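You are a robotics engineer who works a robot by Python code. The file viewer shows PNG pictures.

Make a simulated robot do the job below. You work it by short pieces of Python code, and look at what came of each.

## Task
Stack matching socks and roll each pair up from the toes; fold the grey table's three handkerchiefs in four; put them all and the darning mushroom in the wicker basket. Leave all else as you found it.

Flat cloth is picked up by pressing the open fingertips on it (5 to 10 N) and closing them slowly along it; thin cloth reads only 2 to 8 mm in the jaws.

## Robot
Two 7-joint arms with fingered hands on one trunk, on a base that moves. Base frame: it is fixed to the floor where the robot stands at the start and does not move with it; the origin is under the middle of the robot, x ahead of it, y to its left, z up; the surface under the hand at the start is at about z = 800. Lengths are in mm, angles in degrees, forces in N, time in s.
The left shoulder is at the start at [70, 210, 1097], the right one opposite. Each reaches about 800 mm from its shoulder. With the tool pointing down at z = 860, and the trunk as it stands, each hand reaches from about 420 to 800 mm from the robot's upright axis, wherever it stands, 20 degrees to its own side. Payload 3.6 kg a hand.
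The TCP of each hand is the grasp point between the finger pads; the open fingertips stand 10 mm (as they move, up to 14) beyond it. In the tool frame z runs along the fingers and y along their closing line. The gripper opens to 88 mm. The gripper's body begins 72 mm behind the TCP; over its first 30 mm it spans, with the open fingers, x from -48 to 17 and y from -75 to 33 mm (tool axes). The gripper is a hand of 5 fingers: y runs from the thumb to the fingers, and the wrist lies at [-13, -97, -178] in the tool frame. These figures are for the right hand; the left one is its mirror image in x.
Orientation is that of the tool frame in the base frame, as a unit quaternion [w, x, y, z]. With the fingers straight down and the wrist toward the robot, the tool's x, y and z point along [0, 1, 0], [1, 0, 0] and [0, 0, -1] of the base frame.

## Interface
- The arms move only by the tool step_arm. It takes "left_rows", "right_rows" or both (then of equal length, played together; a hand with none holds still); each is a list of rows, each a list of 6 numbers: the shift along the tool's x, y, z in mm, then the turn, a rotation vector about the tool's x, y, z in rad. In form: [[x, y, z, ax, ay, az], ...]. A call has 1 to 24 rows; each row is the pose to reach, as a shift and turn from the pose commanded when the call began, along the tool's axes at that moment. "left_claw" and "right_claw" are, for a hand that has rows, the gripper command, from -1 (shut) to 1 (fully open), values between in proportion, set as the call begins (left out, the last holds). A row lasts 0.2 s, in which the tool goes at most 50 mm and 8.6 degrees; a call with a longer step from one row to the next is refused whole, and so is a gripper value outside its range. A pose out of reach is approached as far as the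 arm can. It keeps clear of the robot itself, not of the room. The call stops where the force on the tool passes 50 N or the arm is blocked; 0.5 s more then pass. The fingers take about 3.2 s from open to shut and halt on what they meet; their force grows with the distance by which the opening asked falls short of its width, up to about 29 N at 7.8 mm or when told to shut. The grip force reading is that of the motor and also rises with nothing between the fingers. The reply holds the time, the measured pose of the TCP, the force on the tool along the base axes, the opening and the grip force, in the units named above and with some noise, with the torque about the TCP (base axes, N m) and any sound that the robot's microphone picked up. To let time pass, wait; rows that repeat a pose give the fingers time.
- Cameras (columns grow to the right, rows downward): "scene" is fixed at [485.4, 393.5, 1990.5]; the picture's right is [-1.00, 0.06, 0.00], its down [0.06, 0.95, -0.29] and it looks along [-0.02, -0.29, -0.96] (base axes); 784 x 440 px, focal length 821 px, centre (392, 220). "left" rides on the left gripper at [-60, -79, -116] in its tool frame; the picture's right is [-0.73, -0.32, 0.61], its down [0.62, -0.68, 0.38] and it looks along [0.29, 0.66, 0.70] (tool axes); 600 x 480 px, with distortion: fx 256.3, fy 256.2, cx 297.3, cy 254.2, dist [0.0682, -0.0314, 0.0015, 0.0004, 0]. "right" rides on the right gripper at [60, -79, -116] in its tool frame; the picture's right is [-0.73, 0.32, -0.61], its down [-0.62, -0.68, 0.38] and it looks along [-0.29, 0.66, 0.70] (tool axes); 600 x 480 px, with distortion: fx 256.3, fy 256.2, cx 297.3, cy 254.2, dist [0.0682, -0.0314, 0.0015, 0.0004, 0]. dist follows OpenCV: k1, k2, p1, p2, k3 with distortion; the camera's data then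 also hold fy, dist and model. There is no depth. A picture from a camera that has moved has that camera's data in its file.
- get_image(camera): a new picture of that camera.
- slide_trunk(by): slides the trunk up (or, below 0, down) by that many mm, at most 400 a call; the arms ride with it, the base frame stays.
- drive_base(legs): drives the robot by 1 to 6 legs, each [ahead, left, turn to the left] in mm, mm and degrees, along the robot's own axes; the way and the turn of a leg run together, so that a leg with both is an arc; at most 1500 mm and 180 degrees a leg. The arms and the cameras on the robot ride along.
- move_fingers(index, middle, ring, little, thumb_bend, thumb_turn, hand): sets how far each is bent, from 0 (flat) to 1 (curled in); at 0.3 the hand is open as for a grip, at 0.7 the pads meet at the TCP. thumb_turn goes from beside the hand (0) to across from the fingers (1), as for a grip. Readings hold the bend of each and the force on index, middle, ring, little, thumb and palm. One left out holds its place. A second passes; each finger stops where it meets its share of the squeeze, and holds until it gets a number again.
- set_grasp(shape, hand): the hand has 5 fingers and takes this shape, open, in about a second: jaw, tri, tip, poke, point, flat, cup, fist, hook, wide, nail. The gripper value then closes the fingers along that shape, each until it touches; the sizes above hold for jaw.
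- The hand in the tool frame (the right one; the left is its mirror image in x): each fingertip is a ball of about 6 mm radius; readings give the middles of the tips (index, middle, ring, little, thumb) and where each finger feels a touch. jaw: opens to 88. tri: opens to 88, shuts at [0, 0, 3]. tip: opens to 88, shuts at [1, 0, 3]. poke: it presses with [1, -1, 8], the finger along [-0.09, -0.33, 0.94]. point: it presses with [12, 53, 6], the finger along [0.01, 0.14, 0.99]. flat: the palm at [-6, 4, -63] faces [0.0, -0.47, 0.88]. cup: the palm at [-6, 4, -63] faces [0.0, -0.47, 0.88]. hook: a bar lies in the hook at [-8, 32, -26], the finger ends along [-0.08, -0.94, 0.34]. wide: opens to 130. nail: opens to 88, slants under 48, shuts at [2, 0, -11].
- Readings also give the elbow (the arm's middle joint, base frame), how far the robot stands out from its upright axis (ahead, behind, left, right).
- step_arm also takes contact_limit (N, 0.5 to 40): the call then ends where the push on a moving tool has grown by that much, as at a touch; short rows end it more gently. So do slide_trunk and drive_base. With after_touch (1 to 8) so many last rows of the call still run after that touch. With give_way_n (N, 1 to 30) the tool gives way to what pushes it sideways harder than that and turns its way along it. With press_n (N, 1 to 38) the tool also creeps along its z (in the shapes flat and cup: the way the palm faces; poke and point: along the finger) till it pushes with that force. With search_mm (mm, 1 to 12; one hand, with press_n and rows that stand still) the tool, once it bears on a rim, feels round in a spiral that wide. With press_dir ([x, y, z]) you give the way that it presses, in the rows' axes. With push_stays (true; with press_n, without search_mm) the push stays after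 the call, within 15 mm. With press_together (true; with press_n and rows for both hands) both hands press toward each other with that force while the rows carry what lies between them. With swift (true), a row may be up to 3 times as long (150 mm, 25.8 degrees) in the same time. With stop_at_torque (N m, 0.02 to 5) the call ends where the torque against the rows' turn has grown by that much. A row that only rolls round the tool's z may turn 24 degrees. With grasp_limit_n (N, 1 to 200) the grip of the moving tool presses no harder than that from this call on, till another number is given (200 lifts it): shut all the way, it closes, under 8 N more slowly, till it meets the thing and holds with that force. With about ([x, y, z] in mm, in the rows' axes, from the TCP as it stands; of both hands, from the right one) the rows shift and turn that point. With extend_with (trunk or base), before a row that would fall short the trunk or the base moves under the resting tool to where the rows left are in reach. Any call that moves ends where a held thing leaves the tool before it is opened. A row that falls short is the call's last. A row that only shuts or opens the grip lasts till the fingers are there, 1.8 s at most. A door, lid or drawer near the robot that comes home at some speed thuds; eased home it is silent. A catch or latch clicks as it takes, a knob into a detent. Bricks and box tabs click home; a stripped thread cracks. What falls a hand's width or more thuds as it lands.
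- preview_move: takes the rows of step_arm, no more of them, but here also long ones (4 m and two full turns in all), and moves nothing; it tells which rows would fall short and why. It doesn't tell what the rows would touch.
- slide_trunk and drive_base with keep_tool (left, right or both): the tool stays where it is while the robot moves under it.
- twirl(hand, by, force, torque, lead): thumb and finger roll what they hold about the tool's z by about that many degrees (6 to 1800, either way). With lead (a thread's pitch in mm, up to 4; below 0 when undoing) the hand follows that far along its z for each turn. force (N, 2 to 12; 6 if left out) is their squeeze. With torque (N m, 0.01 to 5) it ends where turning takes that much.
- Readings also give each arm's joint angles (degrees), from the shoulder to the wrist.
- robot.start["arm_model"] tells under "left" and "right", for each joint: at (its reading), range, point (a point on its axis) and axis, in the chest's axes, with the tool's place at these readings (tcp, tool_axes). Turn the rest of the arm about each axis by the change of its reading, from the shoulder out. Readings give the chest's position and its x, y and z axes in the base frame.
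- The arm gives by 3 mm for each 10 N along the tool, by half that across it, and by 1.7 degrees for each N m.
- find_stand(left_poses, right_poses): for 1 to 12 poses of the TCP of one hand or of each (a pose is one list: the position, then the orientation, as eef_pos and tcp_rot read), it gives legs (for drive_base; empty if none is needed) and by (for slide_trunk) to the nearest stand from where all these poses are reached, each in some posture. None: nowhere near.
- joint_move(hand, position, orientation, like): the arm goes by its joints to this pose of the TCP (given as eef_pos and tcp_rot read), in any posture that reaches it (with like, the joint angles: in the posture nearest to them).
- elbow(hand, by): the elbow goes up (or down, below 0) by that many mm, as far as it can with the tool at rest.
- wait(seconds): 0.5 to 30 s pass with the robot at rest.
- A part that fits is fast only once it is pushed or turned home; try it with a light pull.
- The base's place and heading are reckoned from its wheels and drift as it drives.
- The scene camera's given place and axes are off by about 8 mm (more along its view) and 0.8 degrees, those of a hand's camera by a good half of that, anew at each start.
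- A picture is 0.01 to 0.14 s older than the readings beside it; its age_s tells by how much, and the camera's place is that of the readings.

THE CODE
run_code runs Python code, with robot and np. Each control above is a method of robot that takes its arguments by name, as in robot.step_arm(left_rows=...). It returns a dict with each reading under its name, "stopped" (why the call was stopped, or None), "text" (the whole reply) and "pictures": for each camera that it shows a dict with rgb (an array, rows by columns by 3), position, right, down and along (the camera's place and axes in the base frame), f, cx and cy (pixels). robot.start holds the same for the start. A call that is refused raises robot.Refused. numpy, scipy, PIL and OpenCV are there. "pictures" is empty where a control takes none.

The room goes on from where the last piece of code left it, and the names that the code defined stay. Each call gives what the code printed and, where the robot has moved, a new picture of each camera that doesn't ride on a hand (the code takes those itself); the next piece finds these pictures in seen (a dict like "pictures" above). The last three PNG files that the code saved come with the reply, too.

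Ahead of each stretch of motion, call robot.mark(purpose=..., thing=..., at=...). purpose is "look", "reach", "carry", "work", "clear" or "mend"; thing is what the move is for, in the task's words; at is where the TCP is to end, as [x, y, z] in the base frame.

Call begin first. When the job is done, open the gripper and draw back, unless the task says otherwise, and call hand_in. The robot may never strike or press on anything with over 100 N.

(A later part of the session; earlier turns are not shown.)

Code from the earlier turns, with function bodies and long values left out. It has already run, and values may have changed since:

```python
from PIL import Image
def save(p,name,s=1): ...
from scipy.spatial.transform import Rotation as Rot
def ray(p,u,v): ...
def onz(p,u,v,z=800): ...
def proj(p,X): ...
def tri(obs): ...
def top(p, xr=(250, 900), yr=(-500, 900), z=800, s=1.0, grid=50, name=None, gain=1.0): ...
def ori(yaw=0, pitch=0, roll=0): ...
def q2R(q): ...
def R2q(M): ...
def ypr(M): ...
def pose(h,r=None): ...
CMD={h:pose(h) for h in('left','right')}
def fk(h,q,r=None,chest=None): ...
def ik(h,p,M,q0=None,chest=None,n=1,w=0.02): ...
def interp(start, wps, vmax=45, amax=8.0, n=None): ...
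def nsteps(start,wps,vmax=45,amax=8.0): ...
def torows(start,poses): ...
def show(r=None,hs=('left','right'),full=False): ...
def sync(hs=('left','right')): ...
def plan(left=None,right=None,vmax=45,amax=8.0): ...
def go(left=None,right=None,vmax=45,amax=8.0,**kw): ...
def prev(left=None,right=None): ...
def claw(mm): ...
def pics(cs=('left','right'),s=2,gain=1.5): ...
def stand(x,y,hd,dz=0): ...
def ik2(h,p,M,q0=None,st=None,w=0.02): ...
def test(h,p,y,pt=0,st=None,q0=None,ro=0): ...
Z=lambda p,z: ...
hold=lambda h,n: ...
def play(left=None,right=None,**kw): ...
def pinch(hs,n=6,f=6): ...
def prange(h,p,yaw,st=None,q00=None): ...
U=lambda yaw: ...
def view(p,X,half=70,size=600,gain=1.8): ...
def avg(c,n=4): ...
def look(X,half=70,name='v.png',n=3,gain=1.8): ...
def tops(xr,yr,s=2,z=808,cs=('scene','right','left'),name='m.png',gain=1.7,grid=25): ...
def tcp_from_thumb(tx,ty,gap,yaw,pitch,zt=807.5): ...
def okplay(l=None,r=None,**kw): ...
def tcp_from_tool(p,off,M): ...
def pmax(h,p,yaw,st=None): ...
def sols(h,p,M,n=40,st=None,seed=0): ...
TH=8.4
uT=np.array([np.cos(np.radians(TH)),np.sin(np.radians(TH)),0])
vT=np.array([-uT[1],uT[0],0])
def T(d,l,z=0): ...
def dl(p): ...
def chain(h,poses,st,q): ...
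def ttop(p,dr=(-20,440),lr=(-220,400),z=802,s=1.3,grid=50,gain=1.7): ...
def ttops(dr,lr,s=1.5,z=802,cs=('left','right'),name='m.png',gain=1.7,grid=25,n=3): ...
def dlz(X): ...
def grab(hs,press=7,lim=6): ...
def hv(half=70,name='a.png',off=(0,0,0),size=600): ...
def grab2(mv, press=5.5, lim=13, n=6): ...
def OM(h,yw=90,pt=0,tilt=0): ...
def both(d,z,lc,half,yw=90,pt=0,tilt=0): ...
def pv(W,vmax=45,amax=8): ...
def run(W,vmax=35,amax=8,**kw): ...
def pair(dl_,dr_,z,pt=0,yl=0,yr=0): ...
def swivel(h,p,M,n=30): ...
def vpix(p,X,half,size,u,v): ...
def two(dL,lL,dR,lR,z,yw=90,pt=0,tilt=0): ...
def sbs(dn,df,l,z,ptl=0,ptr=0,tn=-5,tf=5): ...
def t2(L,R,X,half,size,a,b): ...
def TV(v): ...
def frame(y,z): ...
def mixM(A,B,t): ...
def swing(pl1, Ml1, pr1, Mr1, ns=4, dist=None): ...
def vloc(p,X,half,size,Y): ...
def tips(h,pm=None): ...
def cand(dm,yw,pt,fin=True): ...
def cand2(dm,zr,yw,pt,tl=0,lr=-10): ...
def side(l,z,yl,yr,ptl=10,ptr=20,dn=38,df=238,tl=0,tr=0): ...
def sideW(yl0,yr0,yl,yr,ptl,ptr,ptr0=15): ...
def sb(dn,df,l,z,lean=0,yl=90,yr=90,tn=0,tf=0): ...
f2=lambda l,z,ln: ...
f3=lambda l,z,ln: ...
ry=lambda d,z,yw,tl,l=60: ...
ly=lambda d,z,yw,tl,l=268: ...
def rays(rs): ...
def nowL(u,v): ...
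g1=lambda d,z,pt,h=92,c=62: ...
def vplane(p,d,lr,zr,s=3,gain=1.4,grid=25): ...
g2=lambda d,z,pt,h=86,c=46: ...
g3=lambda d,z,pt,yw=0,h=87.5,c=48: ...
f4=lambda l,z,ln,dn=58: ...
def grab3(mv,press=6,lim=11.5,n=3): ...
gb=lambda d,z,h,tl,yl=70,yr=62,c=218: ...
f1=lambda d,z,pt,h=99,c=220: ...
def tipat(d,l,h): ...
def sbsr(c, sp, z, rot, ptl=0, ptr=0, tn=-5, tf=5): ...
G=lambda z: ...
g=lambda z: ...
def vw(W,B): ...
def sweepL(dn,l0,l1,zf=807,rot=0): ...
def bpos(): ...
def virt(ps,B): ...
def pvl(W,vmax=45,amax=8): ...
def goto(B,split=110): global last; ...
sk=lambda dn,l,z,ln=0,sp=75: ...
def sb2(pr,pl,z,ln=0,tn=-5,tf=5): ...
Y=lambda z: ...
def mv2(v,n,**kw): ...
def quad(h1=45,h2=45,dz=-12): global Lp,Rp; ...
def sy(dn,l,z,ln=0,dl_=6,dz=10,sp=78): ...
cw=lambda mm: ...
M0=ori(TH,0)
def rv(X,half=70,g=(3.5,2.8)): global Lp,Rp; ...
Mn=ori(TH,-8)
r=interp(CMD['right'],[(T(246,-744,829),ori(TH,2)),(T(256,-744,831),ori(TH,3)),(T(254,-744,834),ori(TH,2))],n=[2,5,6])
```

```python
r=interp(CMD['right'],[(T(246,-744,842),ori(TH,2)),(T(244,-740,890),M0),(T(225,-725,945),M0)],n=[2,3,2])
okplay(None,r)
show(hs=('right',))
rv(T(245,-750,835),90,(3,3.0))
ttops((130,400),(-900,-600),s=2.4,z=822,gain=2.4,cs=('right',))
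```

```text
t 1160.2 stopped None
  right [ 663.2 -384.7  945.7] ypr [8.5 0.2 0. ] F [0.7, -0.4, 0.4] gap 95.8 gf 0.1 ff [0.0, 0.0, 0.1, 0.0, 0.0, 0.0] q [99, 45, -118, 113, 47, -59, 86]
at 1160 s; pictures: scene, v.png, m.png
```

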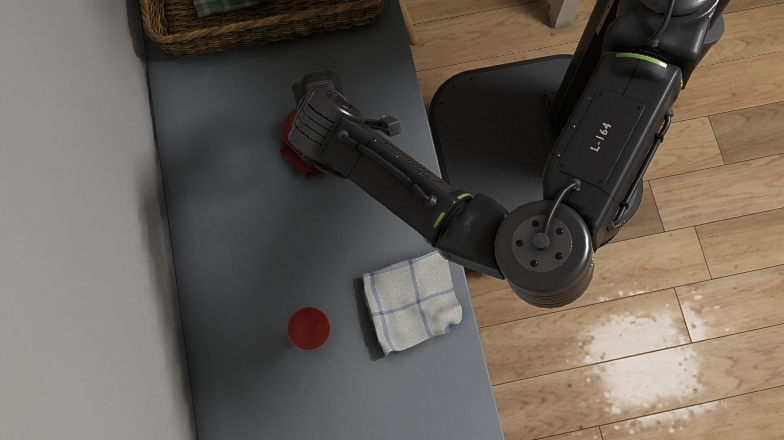

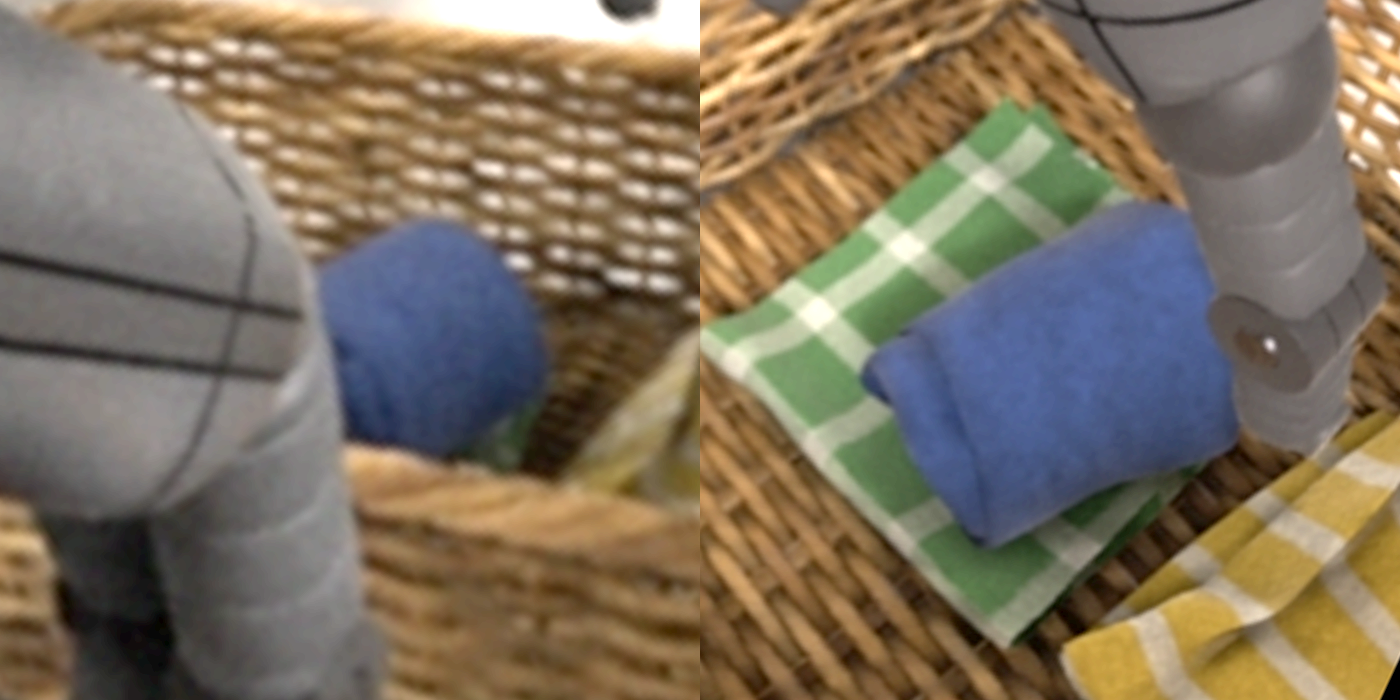

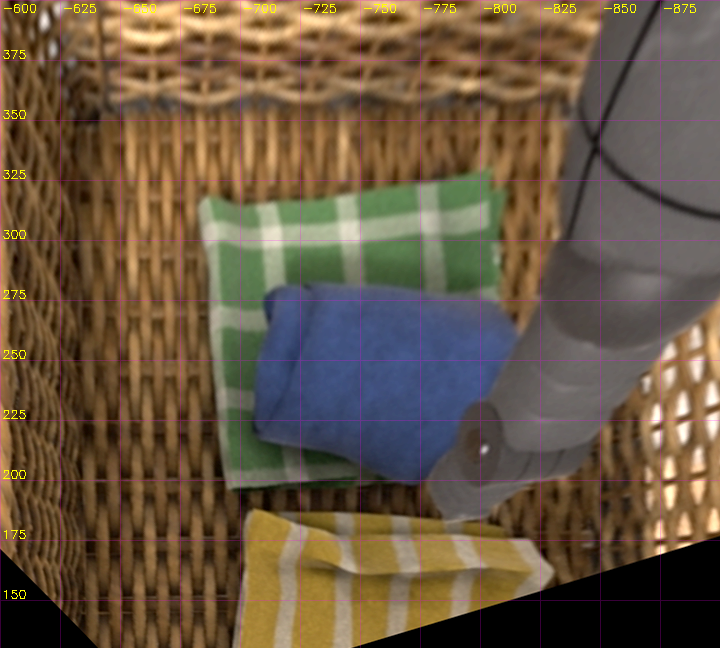

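```python
robot.mark(purpose='reach',thing='white handkerchief',at=T(112,-222,815).tolist())
last=robot.set_grasp(shape='tri',hand='right'); sync()
Bcur=bpos(); Bw=(-326,-215,0,0)
A=vw([((T(135,-150,945),OM('left',85,0,3)),(T(70,-290,950),OM('right',70,0,-3))),sbsr((40,-232),82,940,8)],Bw)
print(pvl(A))
run(A,vmax=40,lc=claw(30),rc=claw(36))
goto(Bw)
show()
ttops((-20,200),(-300,-60),s=3,z=804,gain=1.5)
Lp,Rp=avg('left',8),avg('right',6); X=T(75,-215,808)
Image.fromarray(np.hstack([view(Lp,X,85,650,1.8),view(Rp,X,85,650,1.5)])).save('v.png')
print(dlz(np.array(Lp['position'])),dlz(np.array(Rp['position'])))
```

```text
(13, ['every row is in reach'])
[[-19.0, 357.2, 0.2]]
None [-3.288e+02 -2.075e+02 -2.000e-01]
t 1167.7 stopped None
  left [486.5 100.7 939.6] ypr [-73.6   0.3  -4.9] F [-0.2, -0.1, -0.4] gap 30.4 gf 0.0 ff [0.0, 0.0, 0.0, 0.0, 0.0, 0.1] q [84, 32, -100, 103, 97, -44, -16]
  right [408.1  76.8 939. ] ypr [106.6  -0.2  -5.2] F [0.4, -0.1, 0.4] gap 36.5 gf 0.2 ff [0.0, 0.1, 0.1, 0.0, 0.0, 0.1] q [102, 37, -122, 124, 90, -27, -19]
[  60.7 -148.6 1061.1] [ -18.6 -319.9 1049.6]
at 1168 s; pictures: scene, m.png, v.png
```

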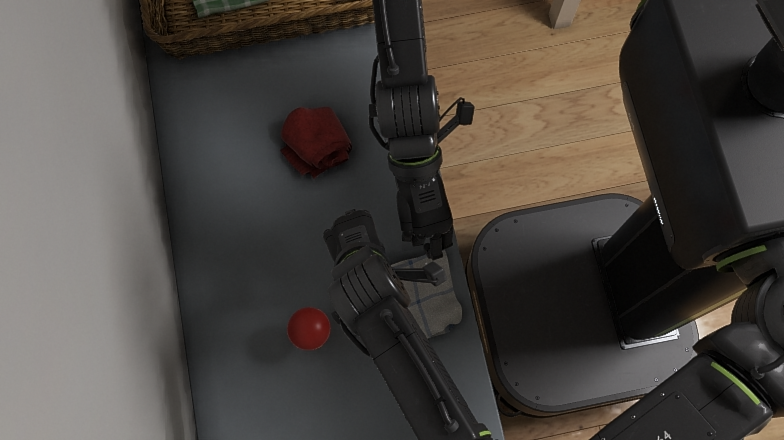

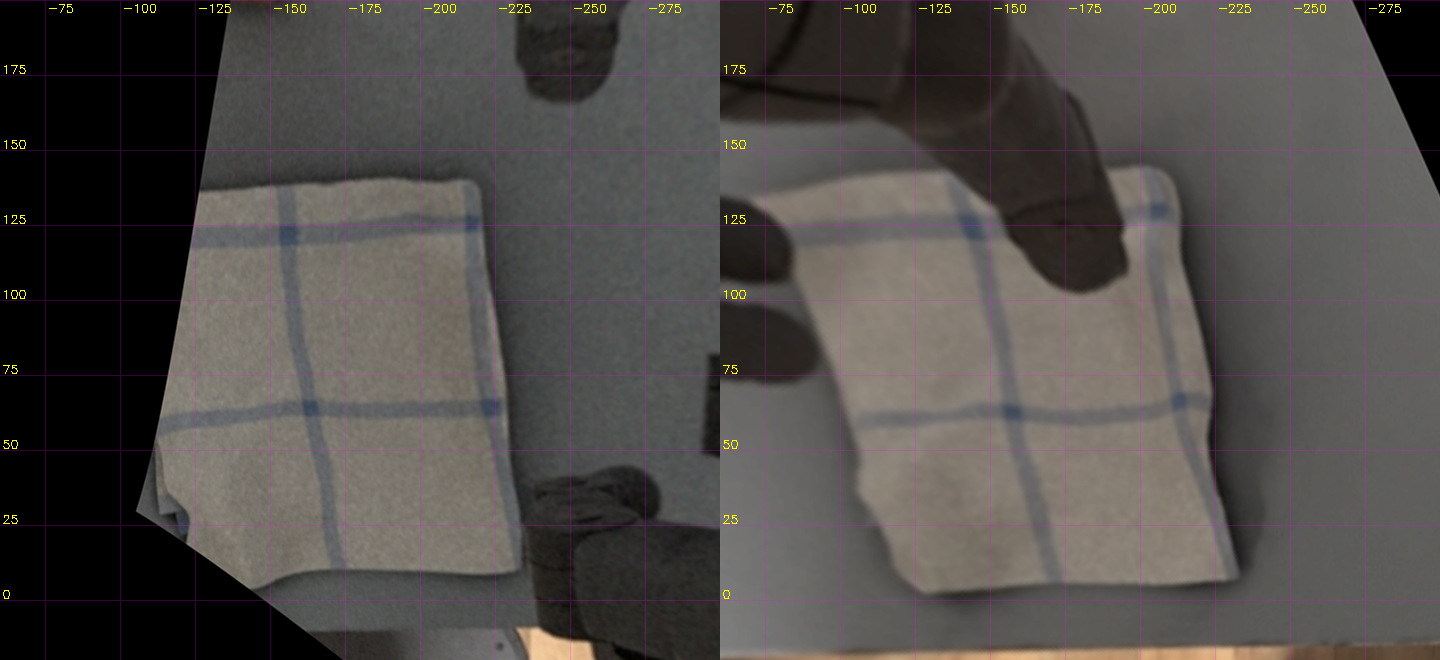

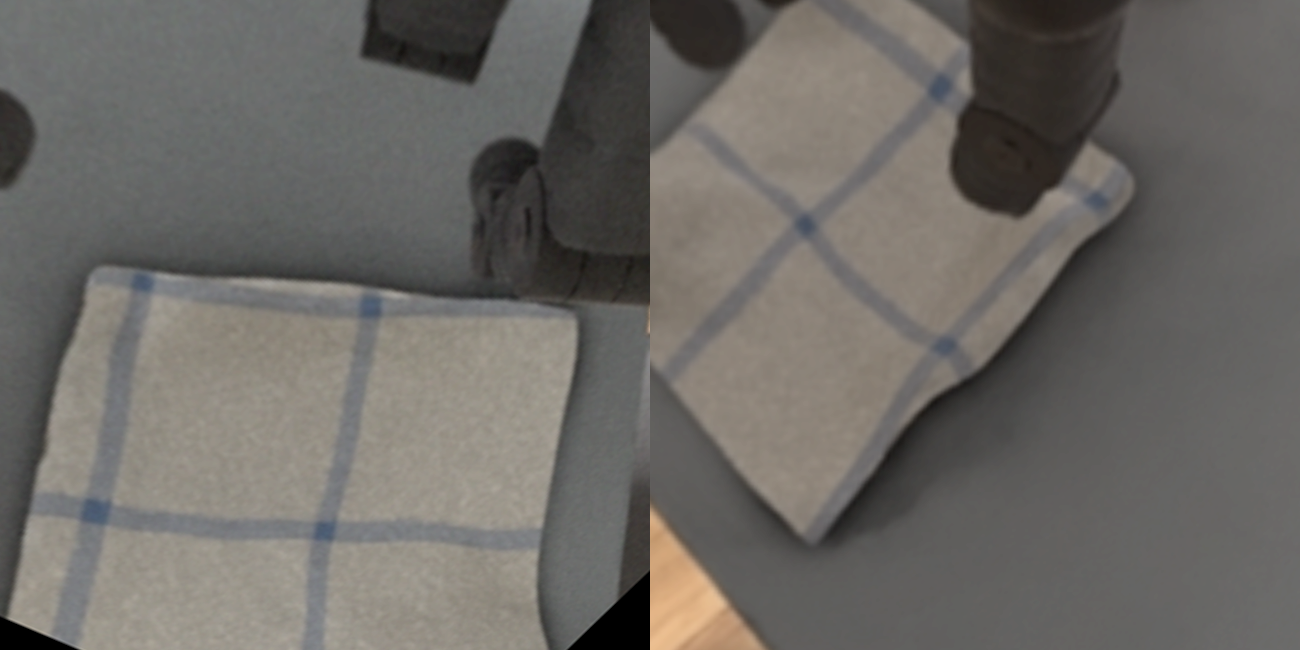

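```python
R8=Rot.from_euler('z',8,degrees=True).as_matrix()
def sw(pr,pl,zr,zl,ln,R=R8): return (T(pl[0],pl[1],zl),R@OM('left',90,ln,5)),(T(pr[0],pr[1],zr),R@OM('right',90,-ln,-5))
W=[sw((34,-232),(115,-220),850,850,6),sw((34,-232),(115,-220),822,822,6)]
t=pvl(W+[sw((34,-232),(115,-220),812,812,6)]);print(t)
if 'every' in t[1][0]:
    run(W,vmax=25)
    run([sw((34,-232),(115,-220),814,813.5,6)],vmax=5)
    show(full=True)
    Lp,Rp=avg('left',12),avg('right',8)
    Xl=CMD['left'][0]; Xr=CMD['right'][0]
    Image.fromarray(np.hstack([view(Lp,Xl,50,600,2.6),view(Rp,Xr,50,600,2.0)])).save('v.png')
```

```text
(4, ['every row is in reach'])
t 1170.4 stopped None
  left [481.   99.2 813.7] ypr [-74.1   6.2  -4.8] F [-0.2, 0.5, 0.1] gap 30.4 gf 0.0 ff [0.1, 0.0, 0.0, 0.0, 0.1, 0.1] q [73, 24, -106, 90, 89, -39, -19]
    tips [[-7.3, 20.9, 3.8], [7.4, 18.9, 3.0], [20.8, -6.6, -46.0], [29.4, -7.1, -51.9], [0.1, -21.9, 1.6]] bend [0.56, 0.57, 0.95, 0.96, 0.56, 1.0] elbow [337.0, 405.0, 1120.0]
  right [402.4  75.3 814.3] ypr [106.9  -6.3  -5.1] F [0.6, -0.1, 0.7] gap 36.5 gf 0.1 ff [0.1, 0.0, 0.0, 0.0, 0.0, 0.0] q [80, 37, -124, 111, 86, -15, -34]
    tips [[6.6, 23.9, 3.2], [-8.3, 24.1, 2.9], [-21.5, -5.5, -46.7], [-30.6, -7.3, -52.0], [0.4, -25.7, 2.0]] bend [0.54, 0.54, 0.95, 0.96, 0.53, 1.0] elbow [416.0, -276.0, 1151.0]
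at 1170 s; pictures: scene, v.png
```

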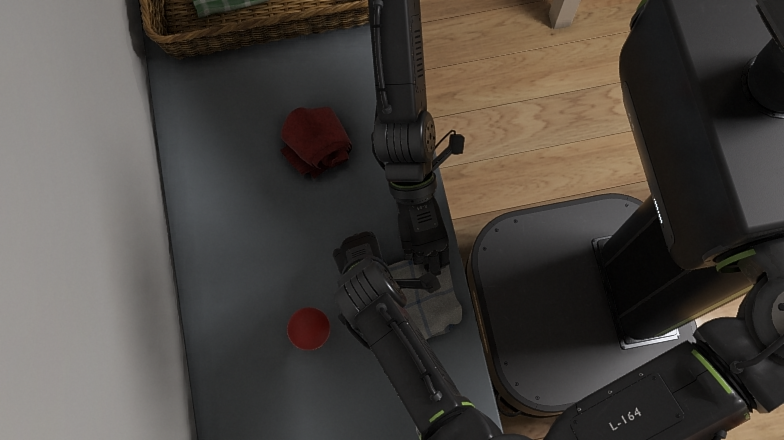

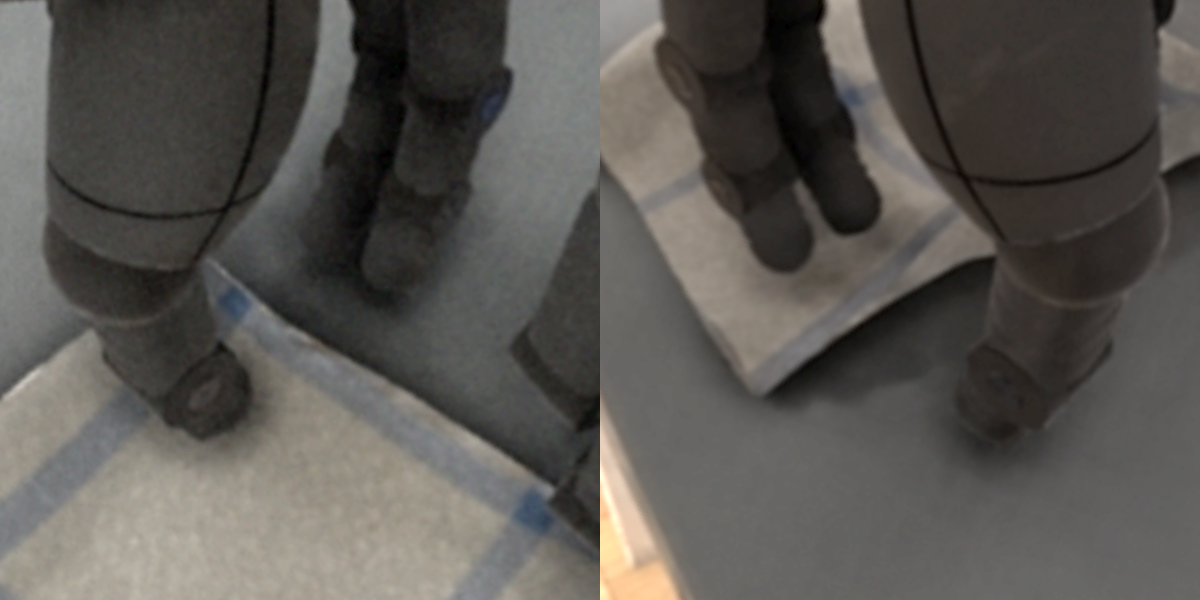

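```python
e=R8@vT
grab3({'left':e*12,'right':e*21},press=4,lim=10,n=6)
show(full=True)
Lp,Rp=avg('left',12),avg('right',8)
Xl=CMD['left'][0]; Xr=CMD['right'][0]
Image.fromarray(np.vstack([np.hstack([view(Lp,Xl,45,560,2.6),view(Rp,Xl,45,560,2.0)]),np.hstack([view(Lp,Xr,45,560,2.6),view(Rp,Xr,45,560,2.0)])])).save('v.png')
```

```text
[('left', 811.5, 3.6), ('right', 813.0, 4.3)]
t 1174.0 stopped None
  left [476.8 111.1 811.5] ypr [-74.2   6.2  -4.8] F [-1.3, 0.0, 4.7] gap 0.0 gf 10.2 ff [0.0, 0.1, 0.0, 0.0, 0.0, 0.0] q [73, 26, -106, 91, 89, -39, -20]
    tips [[-6.5, 1.4, 2.8], [6.7, 3.3, 3.9], [21.1, -6.0, -49.9], [30.1, -7.1, -55.7], [-0.3, -9.2, 3.9]] bend [0.7, 0.71, 0.98, 0.99, 0.7, 1.0] elbow [331.0, 414.0, 1119.0]
  right [396.3  95.6 812.2] ypr [106.8  -6.2  -5.2] F [0.3, -1.6, 4.3] gap 0.0 gf 9.9 ff [0.1, 0.1, 0.0, 0.1, 3.3, 0.0] q [78, 34, -122, 110, 78, -16, -25]
    tips [[7.2, 1.5, 3.2], [-7.5, 2.0, 3.8], [-21.0, -6.0, -49.1], [-30.0, -6.7, -54.3], [-0.2, -6.9, 3.8]] bend [0.71, 0.71, 0.97, 0.98, 0.7, 1.0] elbow [420.0, -260.0, 1141.0]
at 1174 s; pictures: scene, v.png
```

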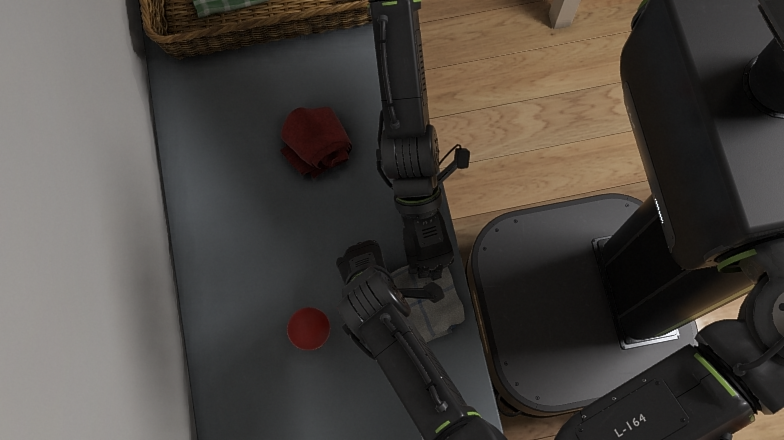

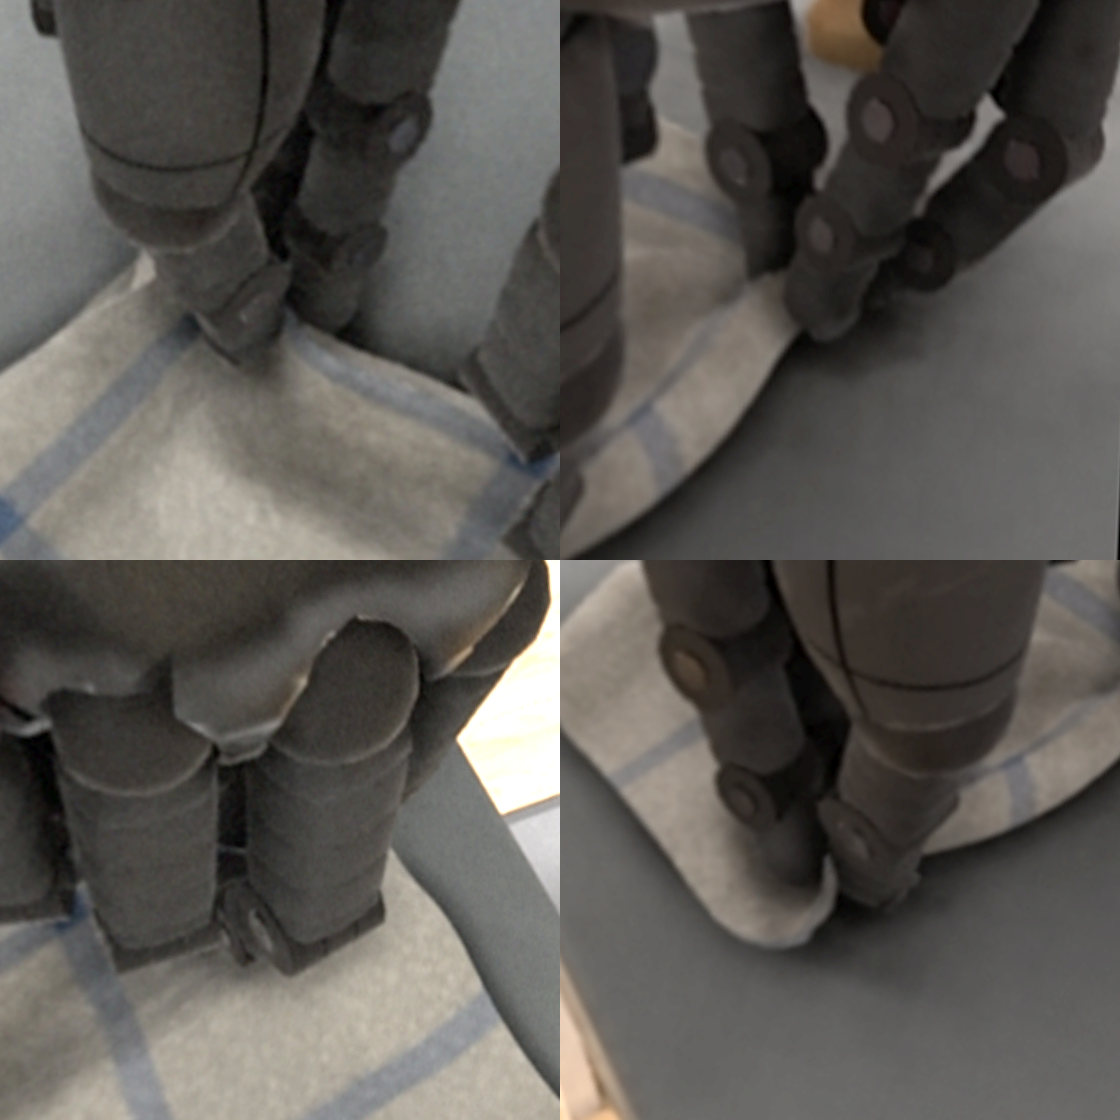

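```python
robot.mark(purpose='carry',thing='white handkerchief',at=T(45,-180,960).tolist())
print(dlz(CMD['left'][0]),dlz(CMD['right'][0]))
mv2([-1.5,10,38],5)
show(full=True)
Lp,Rp=avg('left',12),avg('right',8)
Xl=CMD['left'][0]+[0,0,-15]; Xr=CMD['right'][0]+[0,0,-15]
Image.fromarray(np.vstack([np.hstack([view(Lp,Xl,55,560,2.6),view(Rp,Xl,55,560,2.0)]),np.hstack([view(Lp,Xr,55,560,2.6),view(Rp,Xr,55,560,2.0)])])).save('v.png')
```

```text
[ 113.  -207.6  809.1] [  30.8 -210.8  810.1]
t 1175.6 stopped None
  left [474.3 120.5 848.3] ypr [-74.1   6.2  -4.8] F [-0.9, 0.5, -0.4] gap 0.0 gf 9.8 ff [0.1, 0.0, 0.0, 0.1, 0.0, 0.0] q [76, 30, -105, 97, 89, -42, -18]
    tips [[-6.5, 1.4, 2.8], [6.4, 3.0, 2.7], [21.2, -4.2, -54.8], [30.3, -4.6, -59.4], [0.1, -8.1, 3.2]] bend [0.7, 0.71, 1.0, 1.0, 0.7, 1.0] elbow [327.0, 431.0, 1139.0]
  right [392.9 106.  849.1] ypr [106.9  -6.2  -5.1] F [0.8, -0.2, -0.1] gap 0.0 gf 10.2 ff [0.0, 0.0, 0.1, 0.1, 0.0, 0.0] q [81, 34, -118, 115, 76, -20, -19]
    tips [[7.2, 1.5, 3.2], [-9.9, 1.1, 4.1], [-21.1, -4.3, -55.0], [-31.6, -3.4, -58.9], [-0.2, -6.9, 3.8]] bend [0.71, 0.71, 1.0, 1.0, 0.7, 1.0] elbow [422.0, -263.0, 1156.0]
at 1176 s; pictures: scene, v.png
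```

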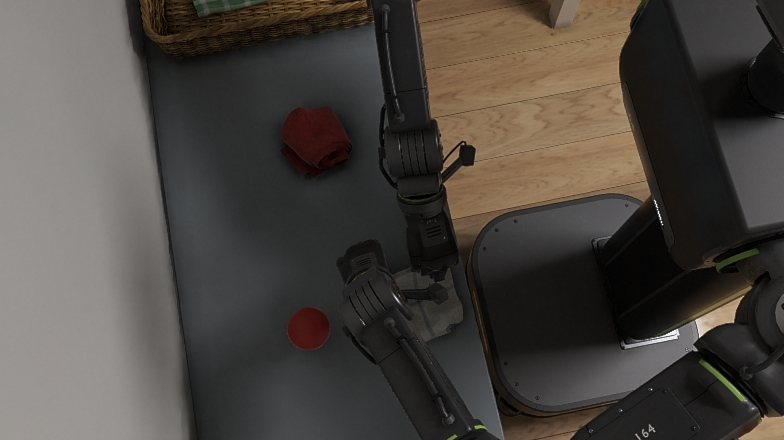

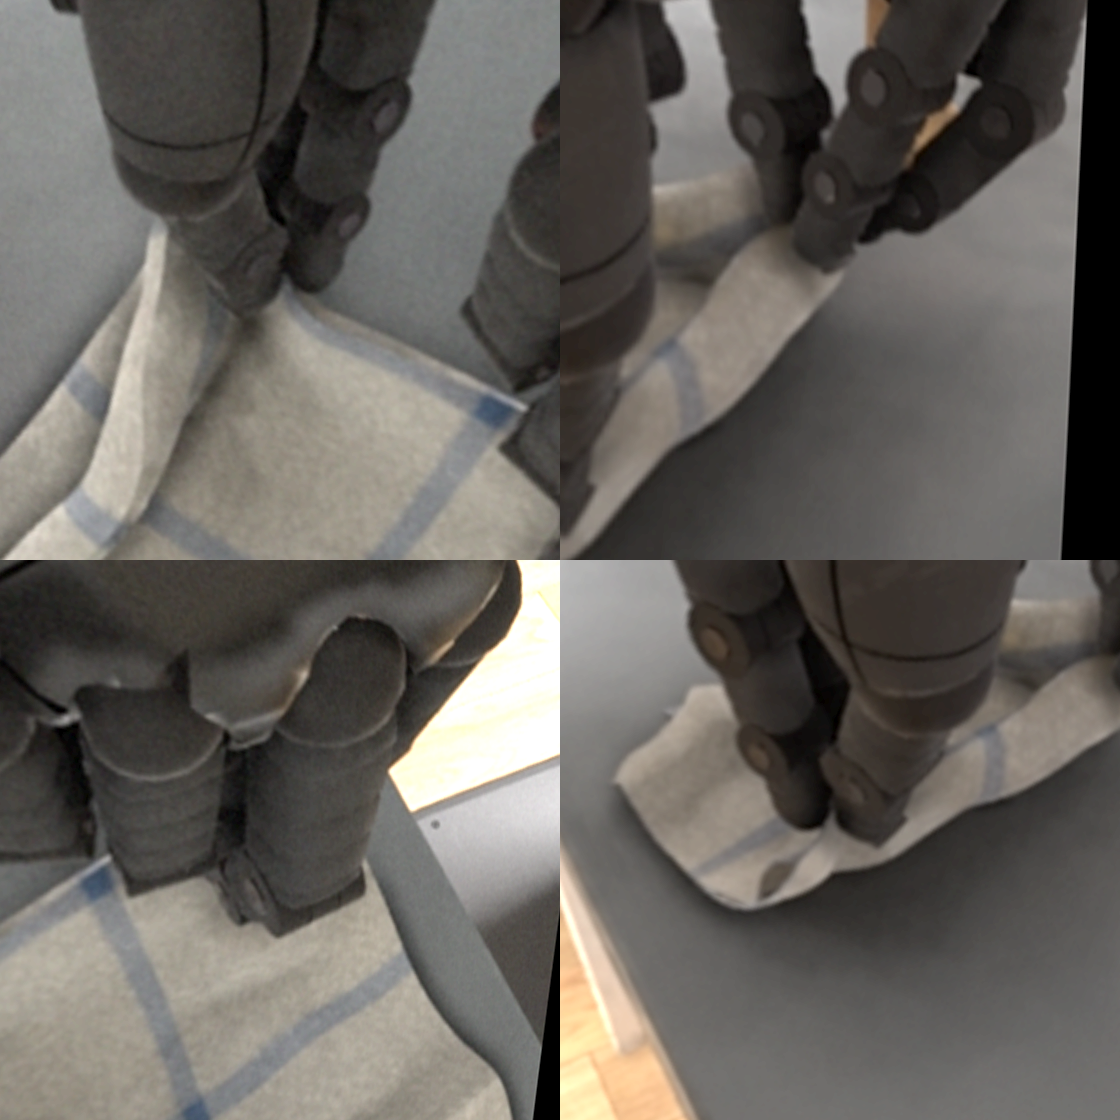

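```python
robot.mark(purpose='mend',thing='white handkerchief',at=T(32,-205,826).tolist())
okplay(None,hold('right',4),rc=claw(36))
show(hs=('right',),full=True)
Lp,Rp=avg('left',12),avg('right',8)
Xr=CMD['right'][0]+[0,0,-20]
Image.fromarray(np.hstack([view(Lp,Xr,55,620,2.6),view(Rp,Xr,55,620,2.0)])).save('v.png')
Image.fromarray(np.hstack([ttop(p,(-20,160),(-270,-100),804,3.6,25,2) for p in (Lp,Rp)])).save('m.png')
print(dlz(np.array(Lp['position'])),dlz(np.array(Rp['position'])),dlz(CMD['right'][0]))
```

```text
t 1177.7 stopped None
  right [392.9 106.  848.8] ypr [106.9  -6.2  -5.1] F [0.7, -0.3, 0.1] gap 36.1 gf 0.0 ff [0.0, 0.0, 0.0, 0.0, 0.0, 0.0] q [81, 34, -118, 115, 76, -20, -19]
    tips [[7.5, 24.0, 2.9], [-7.3, 23.9, 3.8], [-20.7, -5.8, -47.2], [-29.6, -7.4, -52.4], [-0.3, -25.1, 3.0]] bend [0.53, 0.53, 0.95, 0.96, 0.54, 1.0] elbow [422.0, -263.0, 1156.0]
[  54.  -139.5  977.1] [ -27.1 -300.2  950.5] [  28.9 -200.4  848.8]
at 1178 s; pictures: scene, v.png, m.png
```

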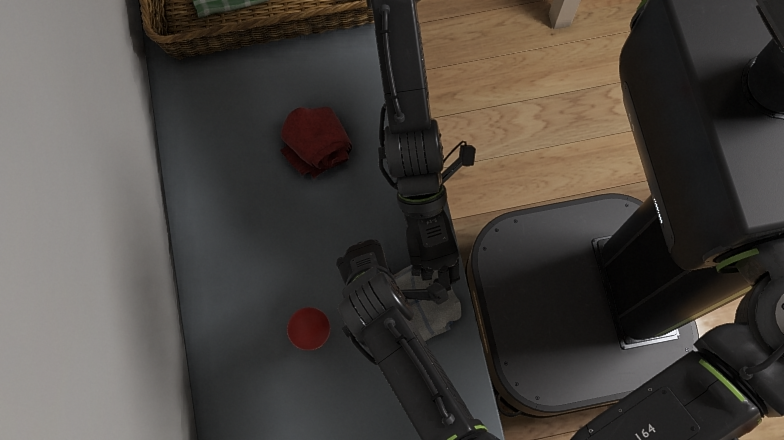

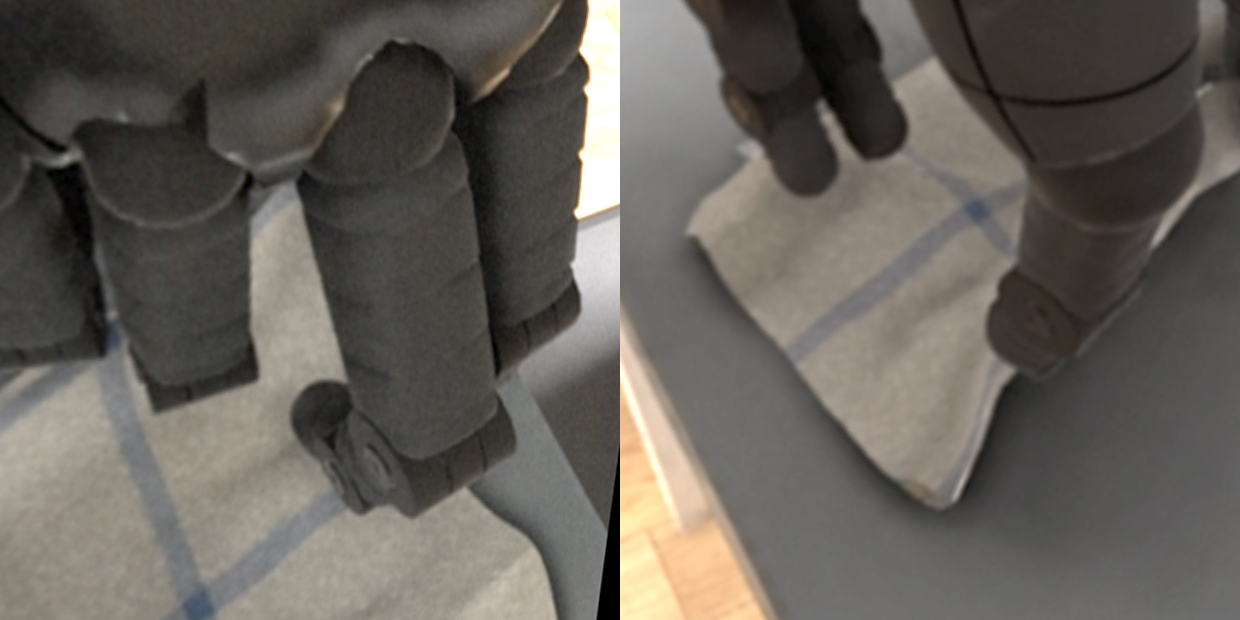

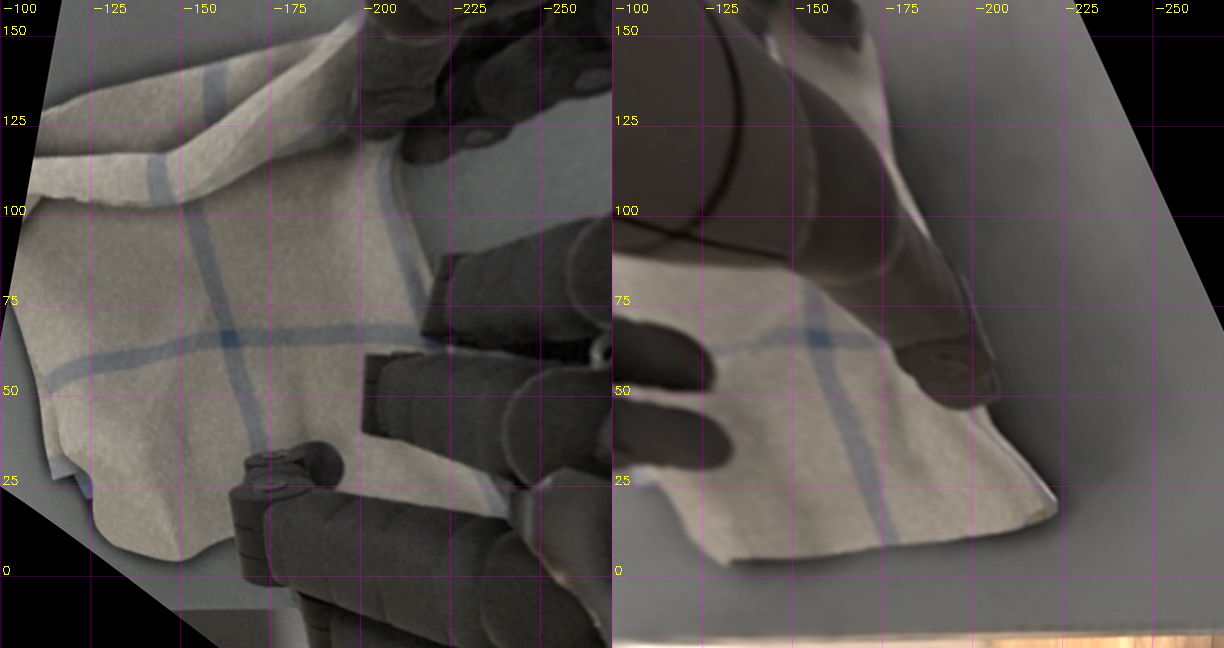

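```python
Mr=R8@OM('right',90,-11,-5)
r=interp(CMD['right'],[(T(33,-213,838),R8@OM('right',90,-9,-5)),(T(34,-213,819.5),Mr)],n=[2,2])
okplay(None,r)
Lp,Rp=avg('left',12),avg('right',8)
Xr=CMD['right'][0]+[0,0,-3]
Image.fromarray(np.hstack([view(Lp,Xr,50,620,2.6),view(Rp,Xr,50,620,2.0)])).save('v.png')
show(hs=('right',))
```

```text
t 1178.9 stopped None
  right [400.   94.5 819.6] ypr [107.5 -10.9  -4.8] F [0.5, -0.8, 0.3] gap 36.1 gf 0.0 ff [0.0, 0.0, 0.0, 0.0, 0.0, 0.0] q [76, 37, -119, 109, 98, -15, -47]
at 1179 s; pictures: scene, v.png
```

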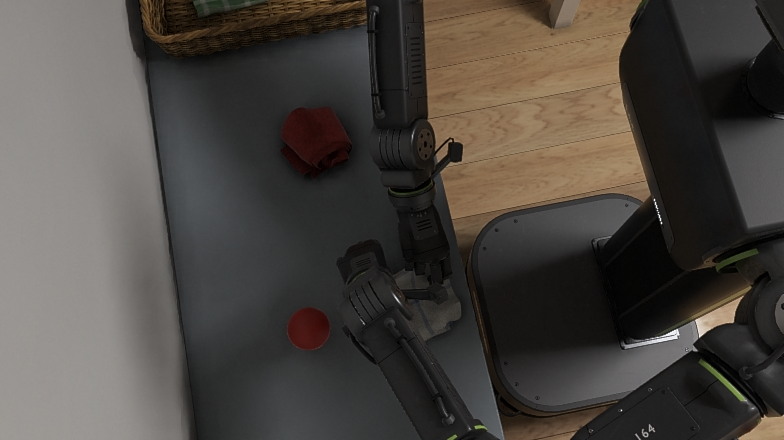

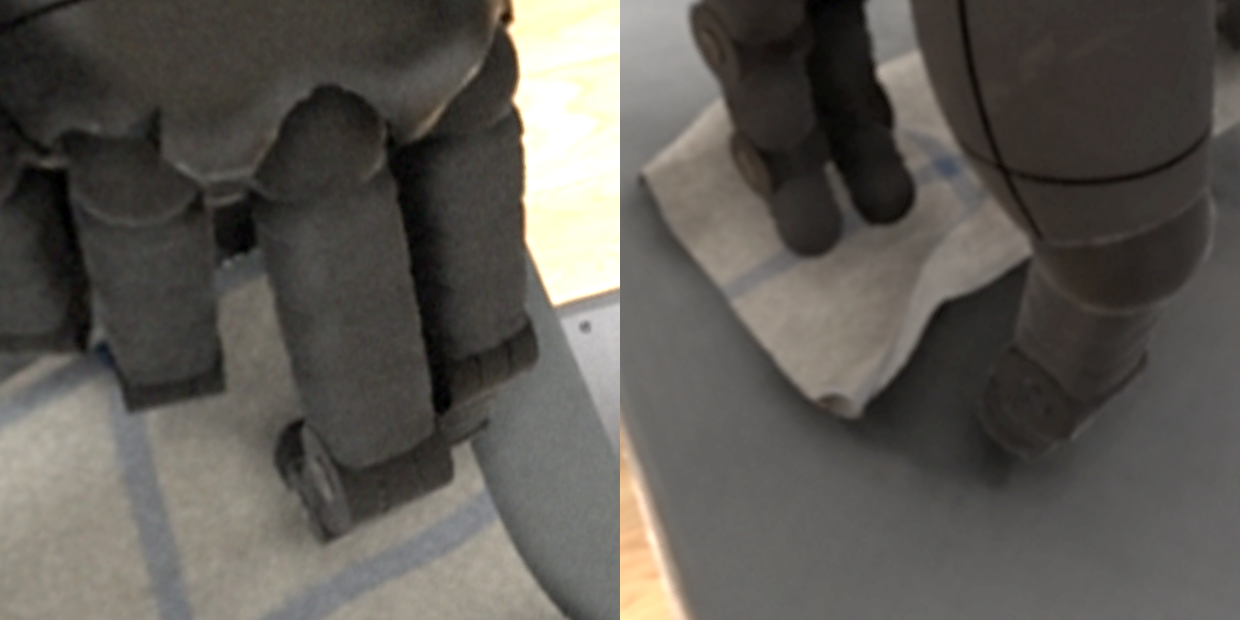

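```python
r=interp(CMD['right'],[(T(33,-200,817),Mr)],n=[6])
okplay(None,r+[r[-1]]*3,rc=-1,grasp_limit_n=10)
show(hs=('right',),full=True)
Lp,Rp=avg('left',12),avg('right',8)
Xr=CMD['right'][0]+[0,0,-3]
Image.fromarray(np.hstack([view(Lp,CMD['left'][0]+[0,0,-15],60,620,2.6),view(Rp,Xr,50,620,2.0)])).save('v.png')
```

```text
t 1181.2 stopped None
  right [397.2 106.5 816.6] ypr [107.5 -11.3  -5.4] F [0.4, -0.7, 0.0] gap 0.0 gf 10.4 ff [0.0, 0.1, 0.1, 0.0, 0.1, 0.0] q [76, 34, -120, 109, 94, -13, -42]
    tips [[8.5, 1.2, 3.2], [-11.6, 2.2, 4.2], [-20.7, -6.2, -49.7], [-30.6, -6.9, -54.3], [-2.0, -5.2, 4.8]] bend [0.7, 0.7, 0.97, 0.98, 0.7, 1.0] elbow [417.0, -263.0, 1134.0]
at 1181 s; pictures: scene, v.png
```

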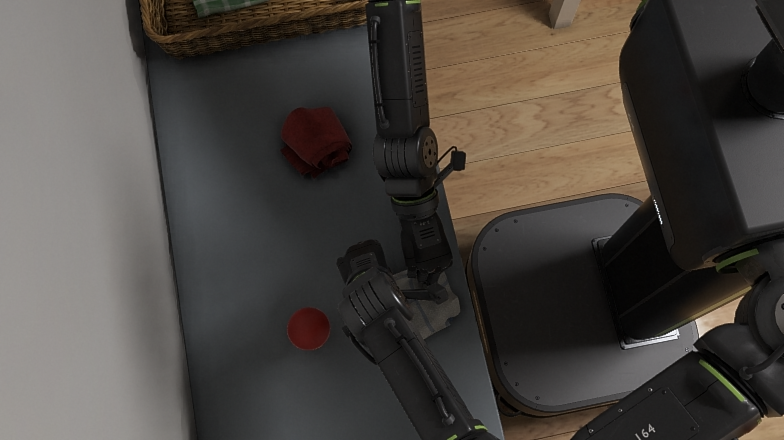

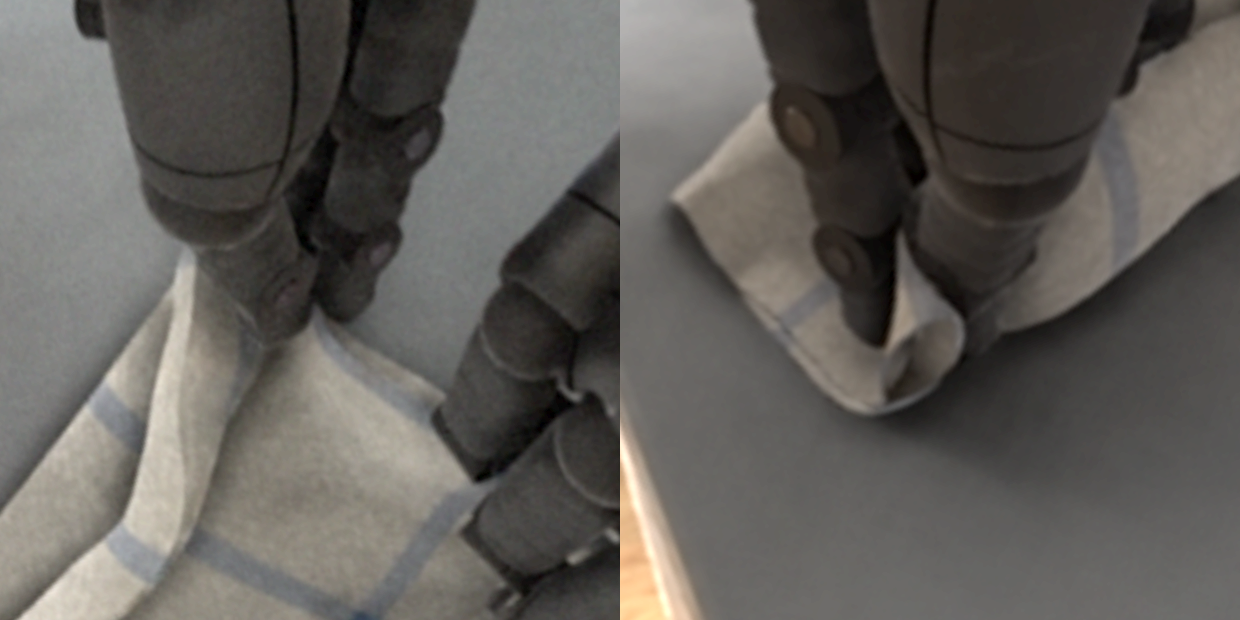

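```python
def s3(dn,l,z,ln=0,rot=0,dl_=-9,dz=15,sp=79):
    R=Rot.from_euler('z',rot,degrees=True).as_matrix()
    pr=T(dn,l,z); pl=pr+R@(uT*sp+vT*dl_)+[0,0,dz]
    return (pl,R@OM('left',90,ln,5)),(pr,R@OM('right',90,-ln,-5))
robot.mark(purpose='carry',thing='white handkerchief',at=T(45,-160,955).tolist())
W=[s3(32,-196,840,6,8),s3(34,-165,895,2,8),s3(48,-165,955,0,4)]
print(pvl(W))
run(W,vmax=16)
show()
hv(110,off=(0,0,-50))
```

```text
(5, ['every row is in reach'])
t 1184.6 stopped None
  left [486.  151.4 969.7] ypr [-77.6  -0.2  -5.3] F [-0.4, 0.3, -1.1] gap 0.0 gf 9.7 ff [0.0, 0.0, 0.1, 0.0, 0.1, 0.0] q [85, 40, -96, 103, 107, -51, -30]
  right [406.  143.9 955.6] ypr [ 1.023e+02  1.000e-01 -5.000e+00] F [0.6, -0.4, 0.1] gap 0.0 gf 10.0 ff [0.0, 0.0, 0.0, 0.0, 0.0, 0.0] q [95, 28, -111, 119, 81, -35, -2]
at 1185 s; pictures: scene, a.png
```

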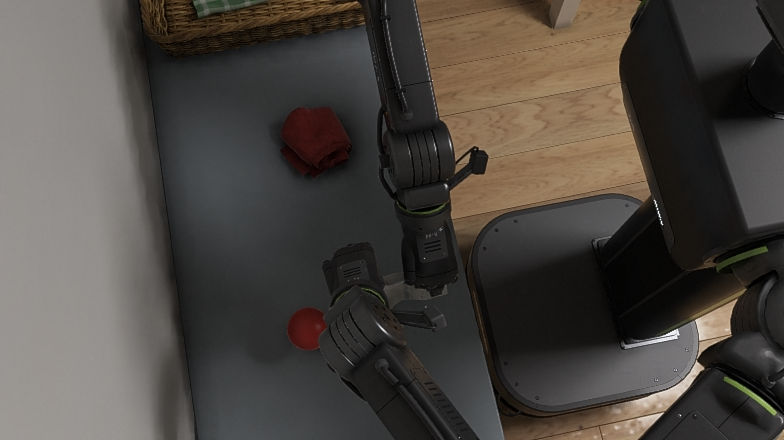

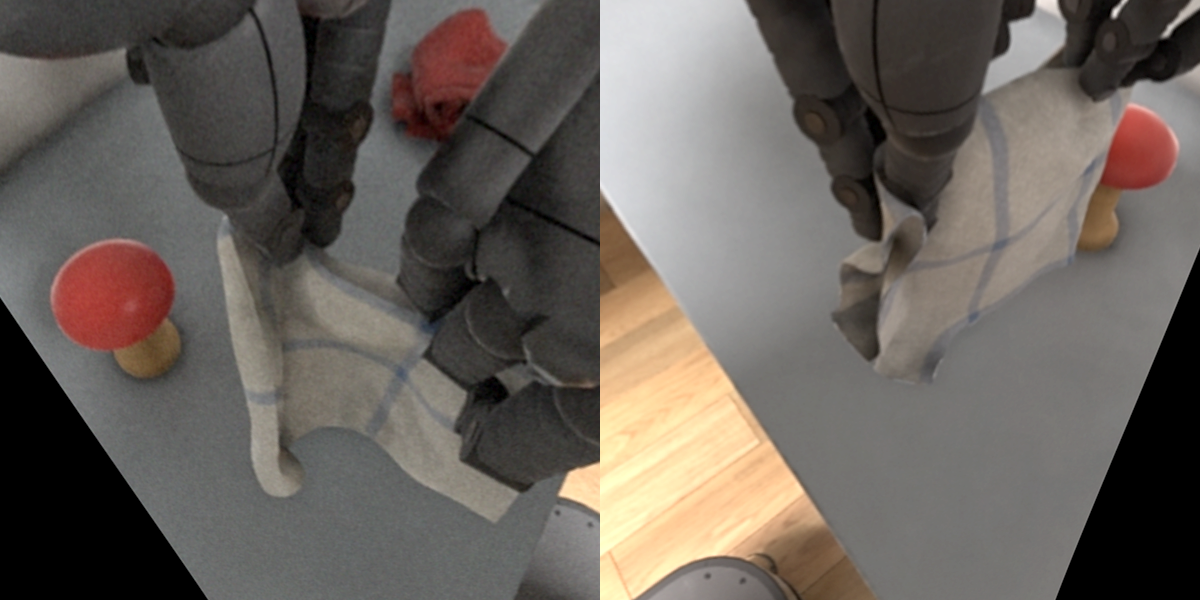

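```python
Bcur=bpos(); B=(-312,-600,0,0)
S=[s3(76,-672,950,0),s3(76,-676,912,2),s3(76,-712,902,4),s3(76,-790,838,6,dz=6)]
W=vw([s3(80,-665,1028)],B)
t=pvl(W+vw(S,B));print(t)
if 'every' in t[1][0]:
    robot.mark(purpose='carry',thing='white handkerchief',at=T(76,-790,838).tolist())
    run(W,vmax=25)
    goto(B)
    show()
    ttops((-10,380),(-920,-560),s=1.9,z=812,gain=2.2)
    hv(110,off=(0,0,-50))
```

```text
(11, ['every row is in reach'])
[[17.5, -392.7, 0.2]]
None [-302.3 -601.6    0.9]
t 1190.1 stopped None
  left [ 598.7 -338.6 1042.6] ypr [-80.7   0.2  -4.7] F [-0.3, 0.5, -0.6] gap 0.0 gf 9.6 ff [0.1, 0.0, 0.0, 0.0, 0.0, 0.0] q [91, 20, -90, 90, 109, -57, -24]
  right [ 518.8 -342.6 1027.4] ypr [99.1 -0.2 -4.8] F [0.7, 0.1, 0.4] gap 0.0 gf 10.1 ff [0.0, 0.0, 0.1, 0.0, 0.0, 0.1] q [104, 51, -107, 127, 100, -43, -21]
at 1191 s; pictures: scene, m.png, a.png
```

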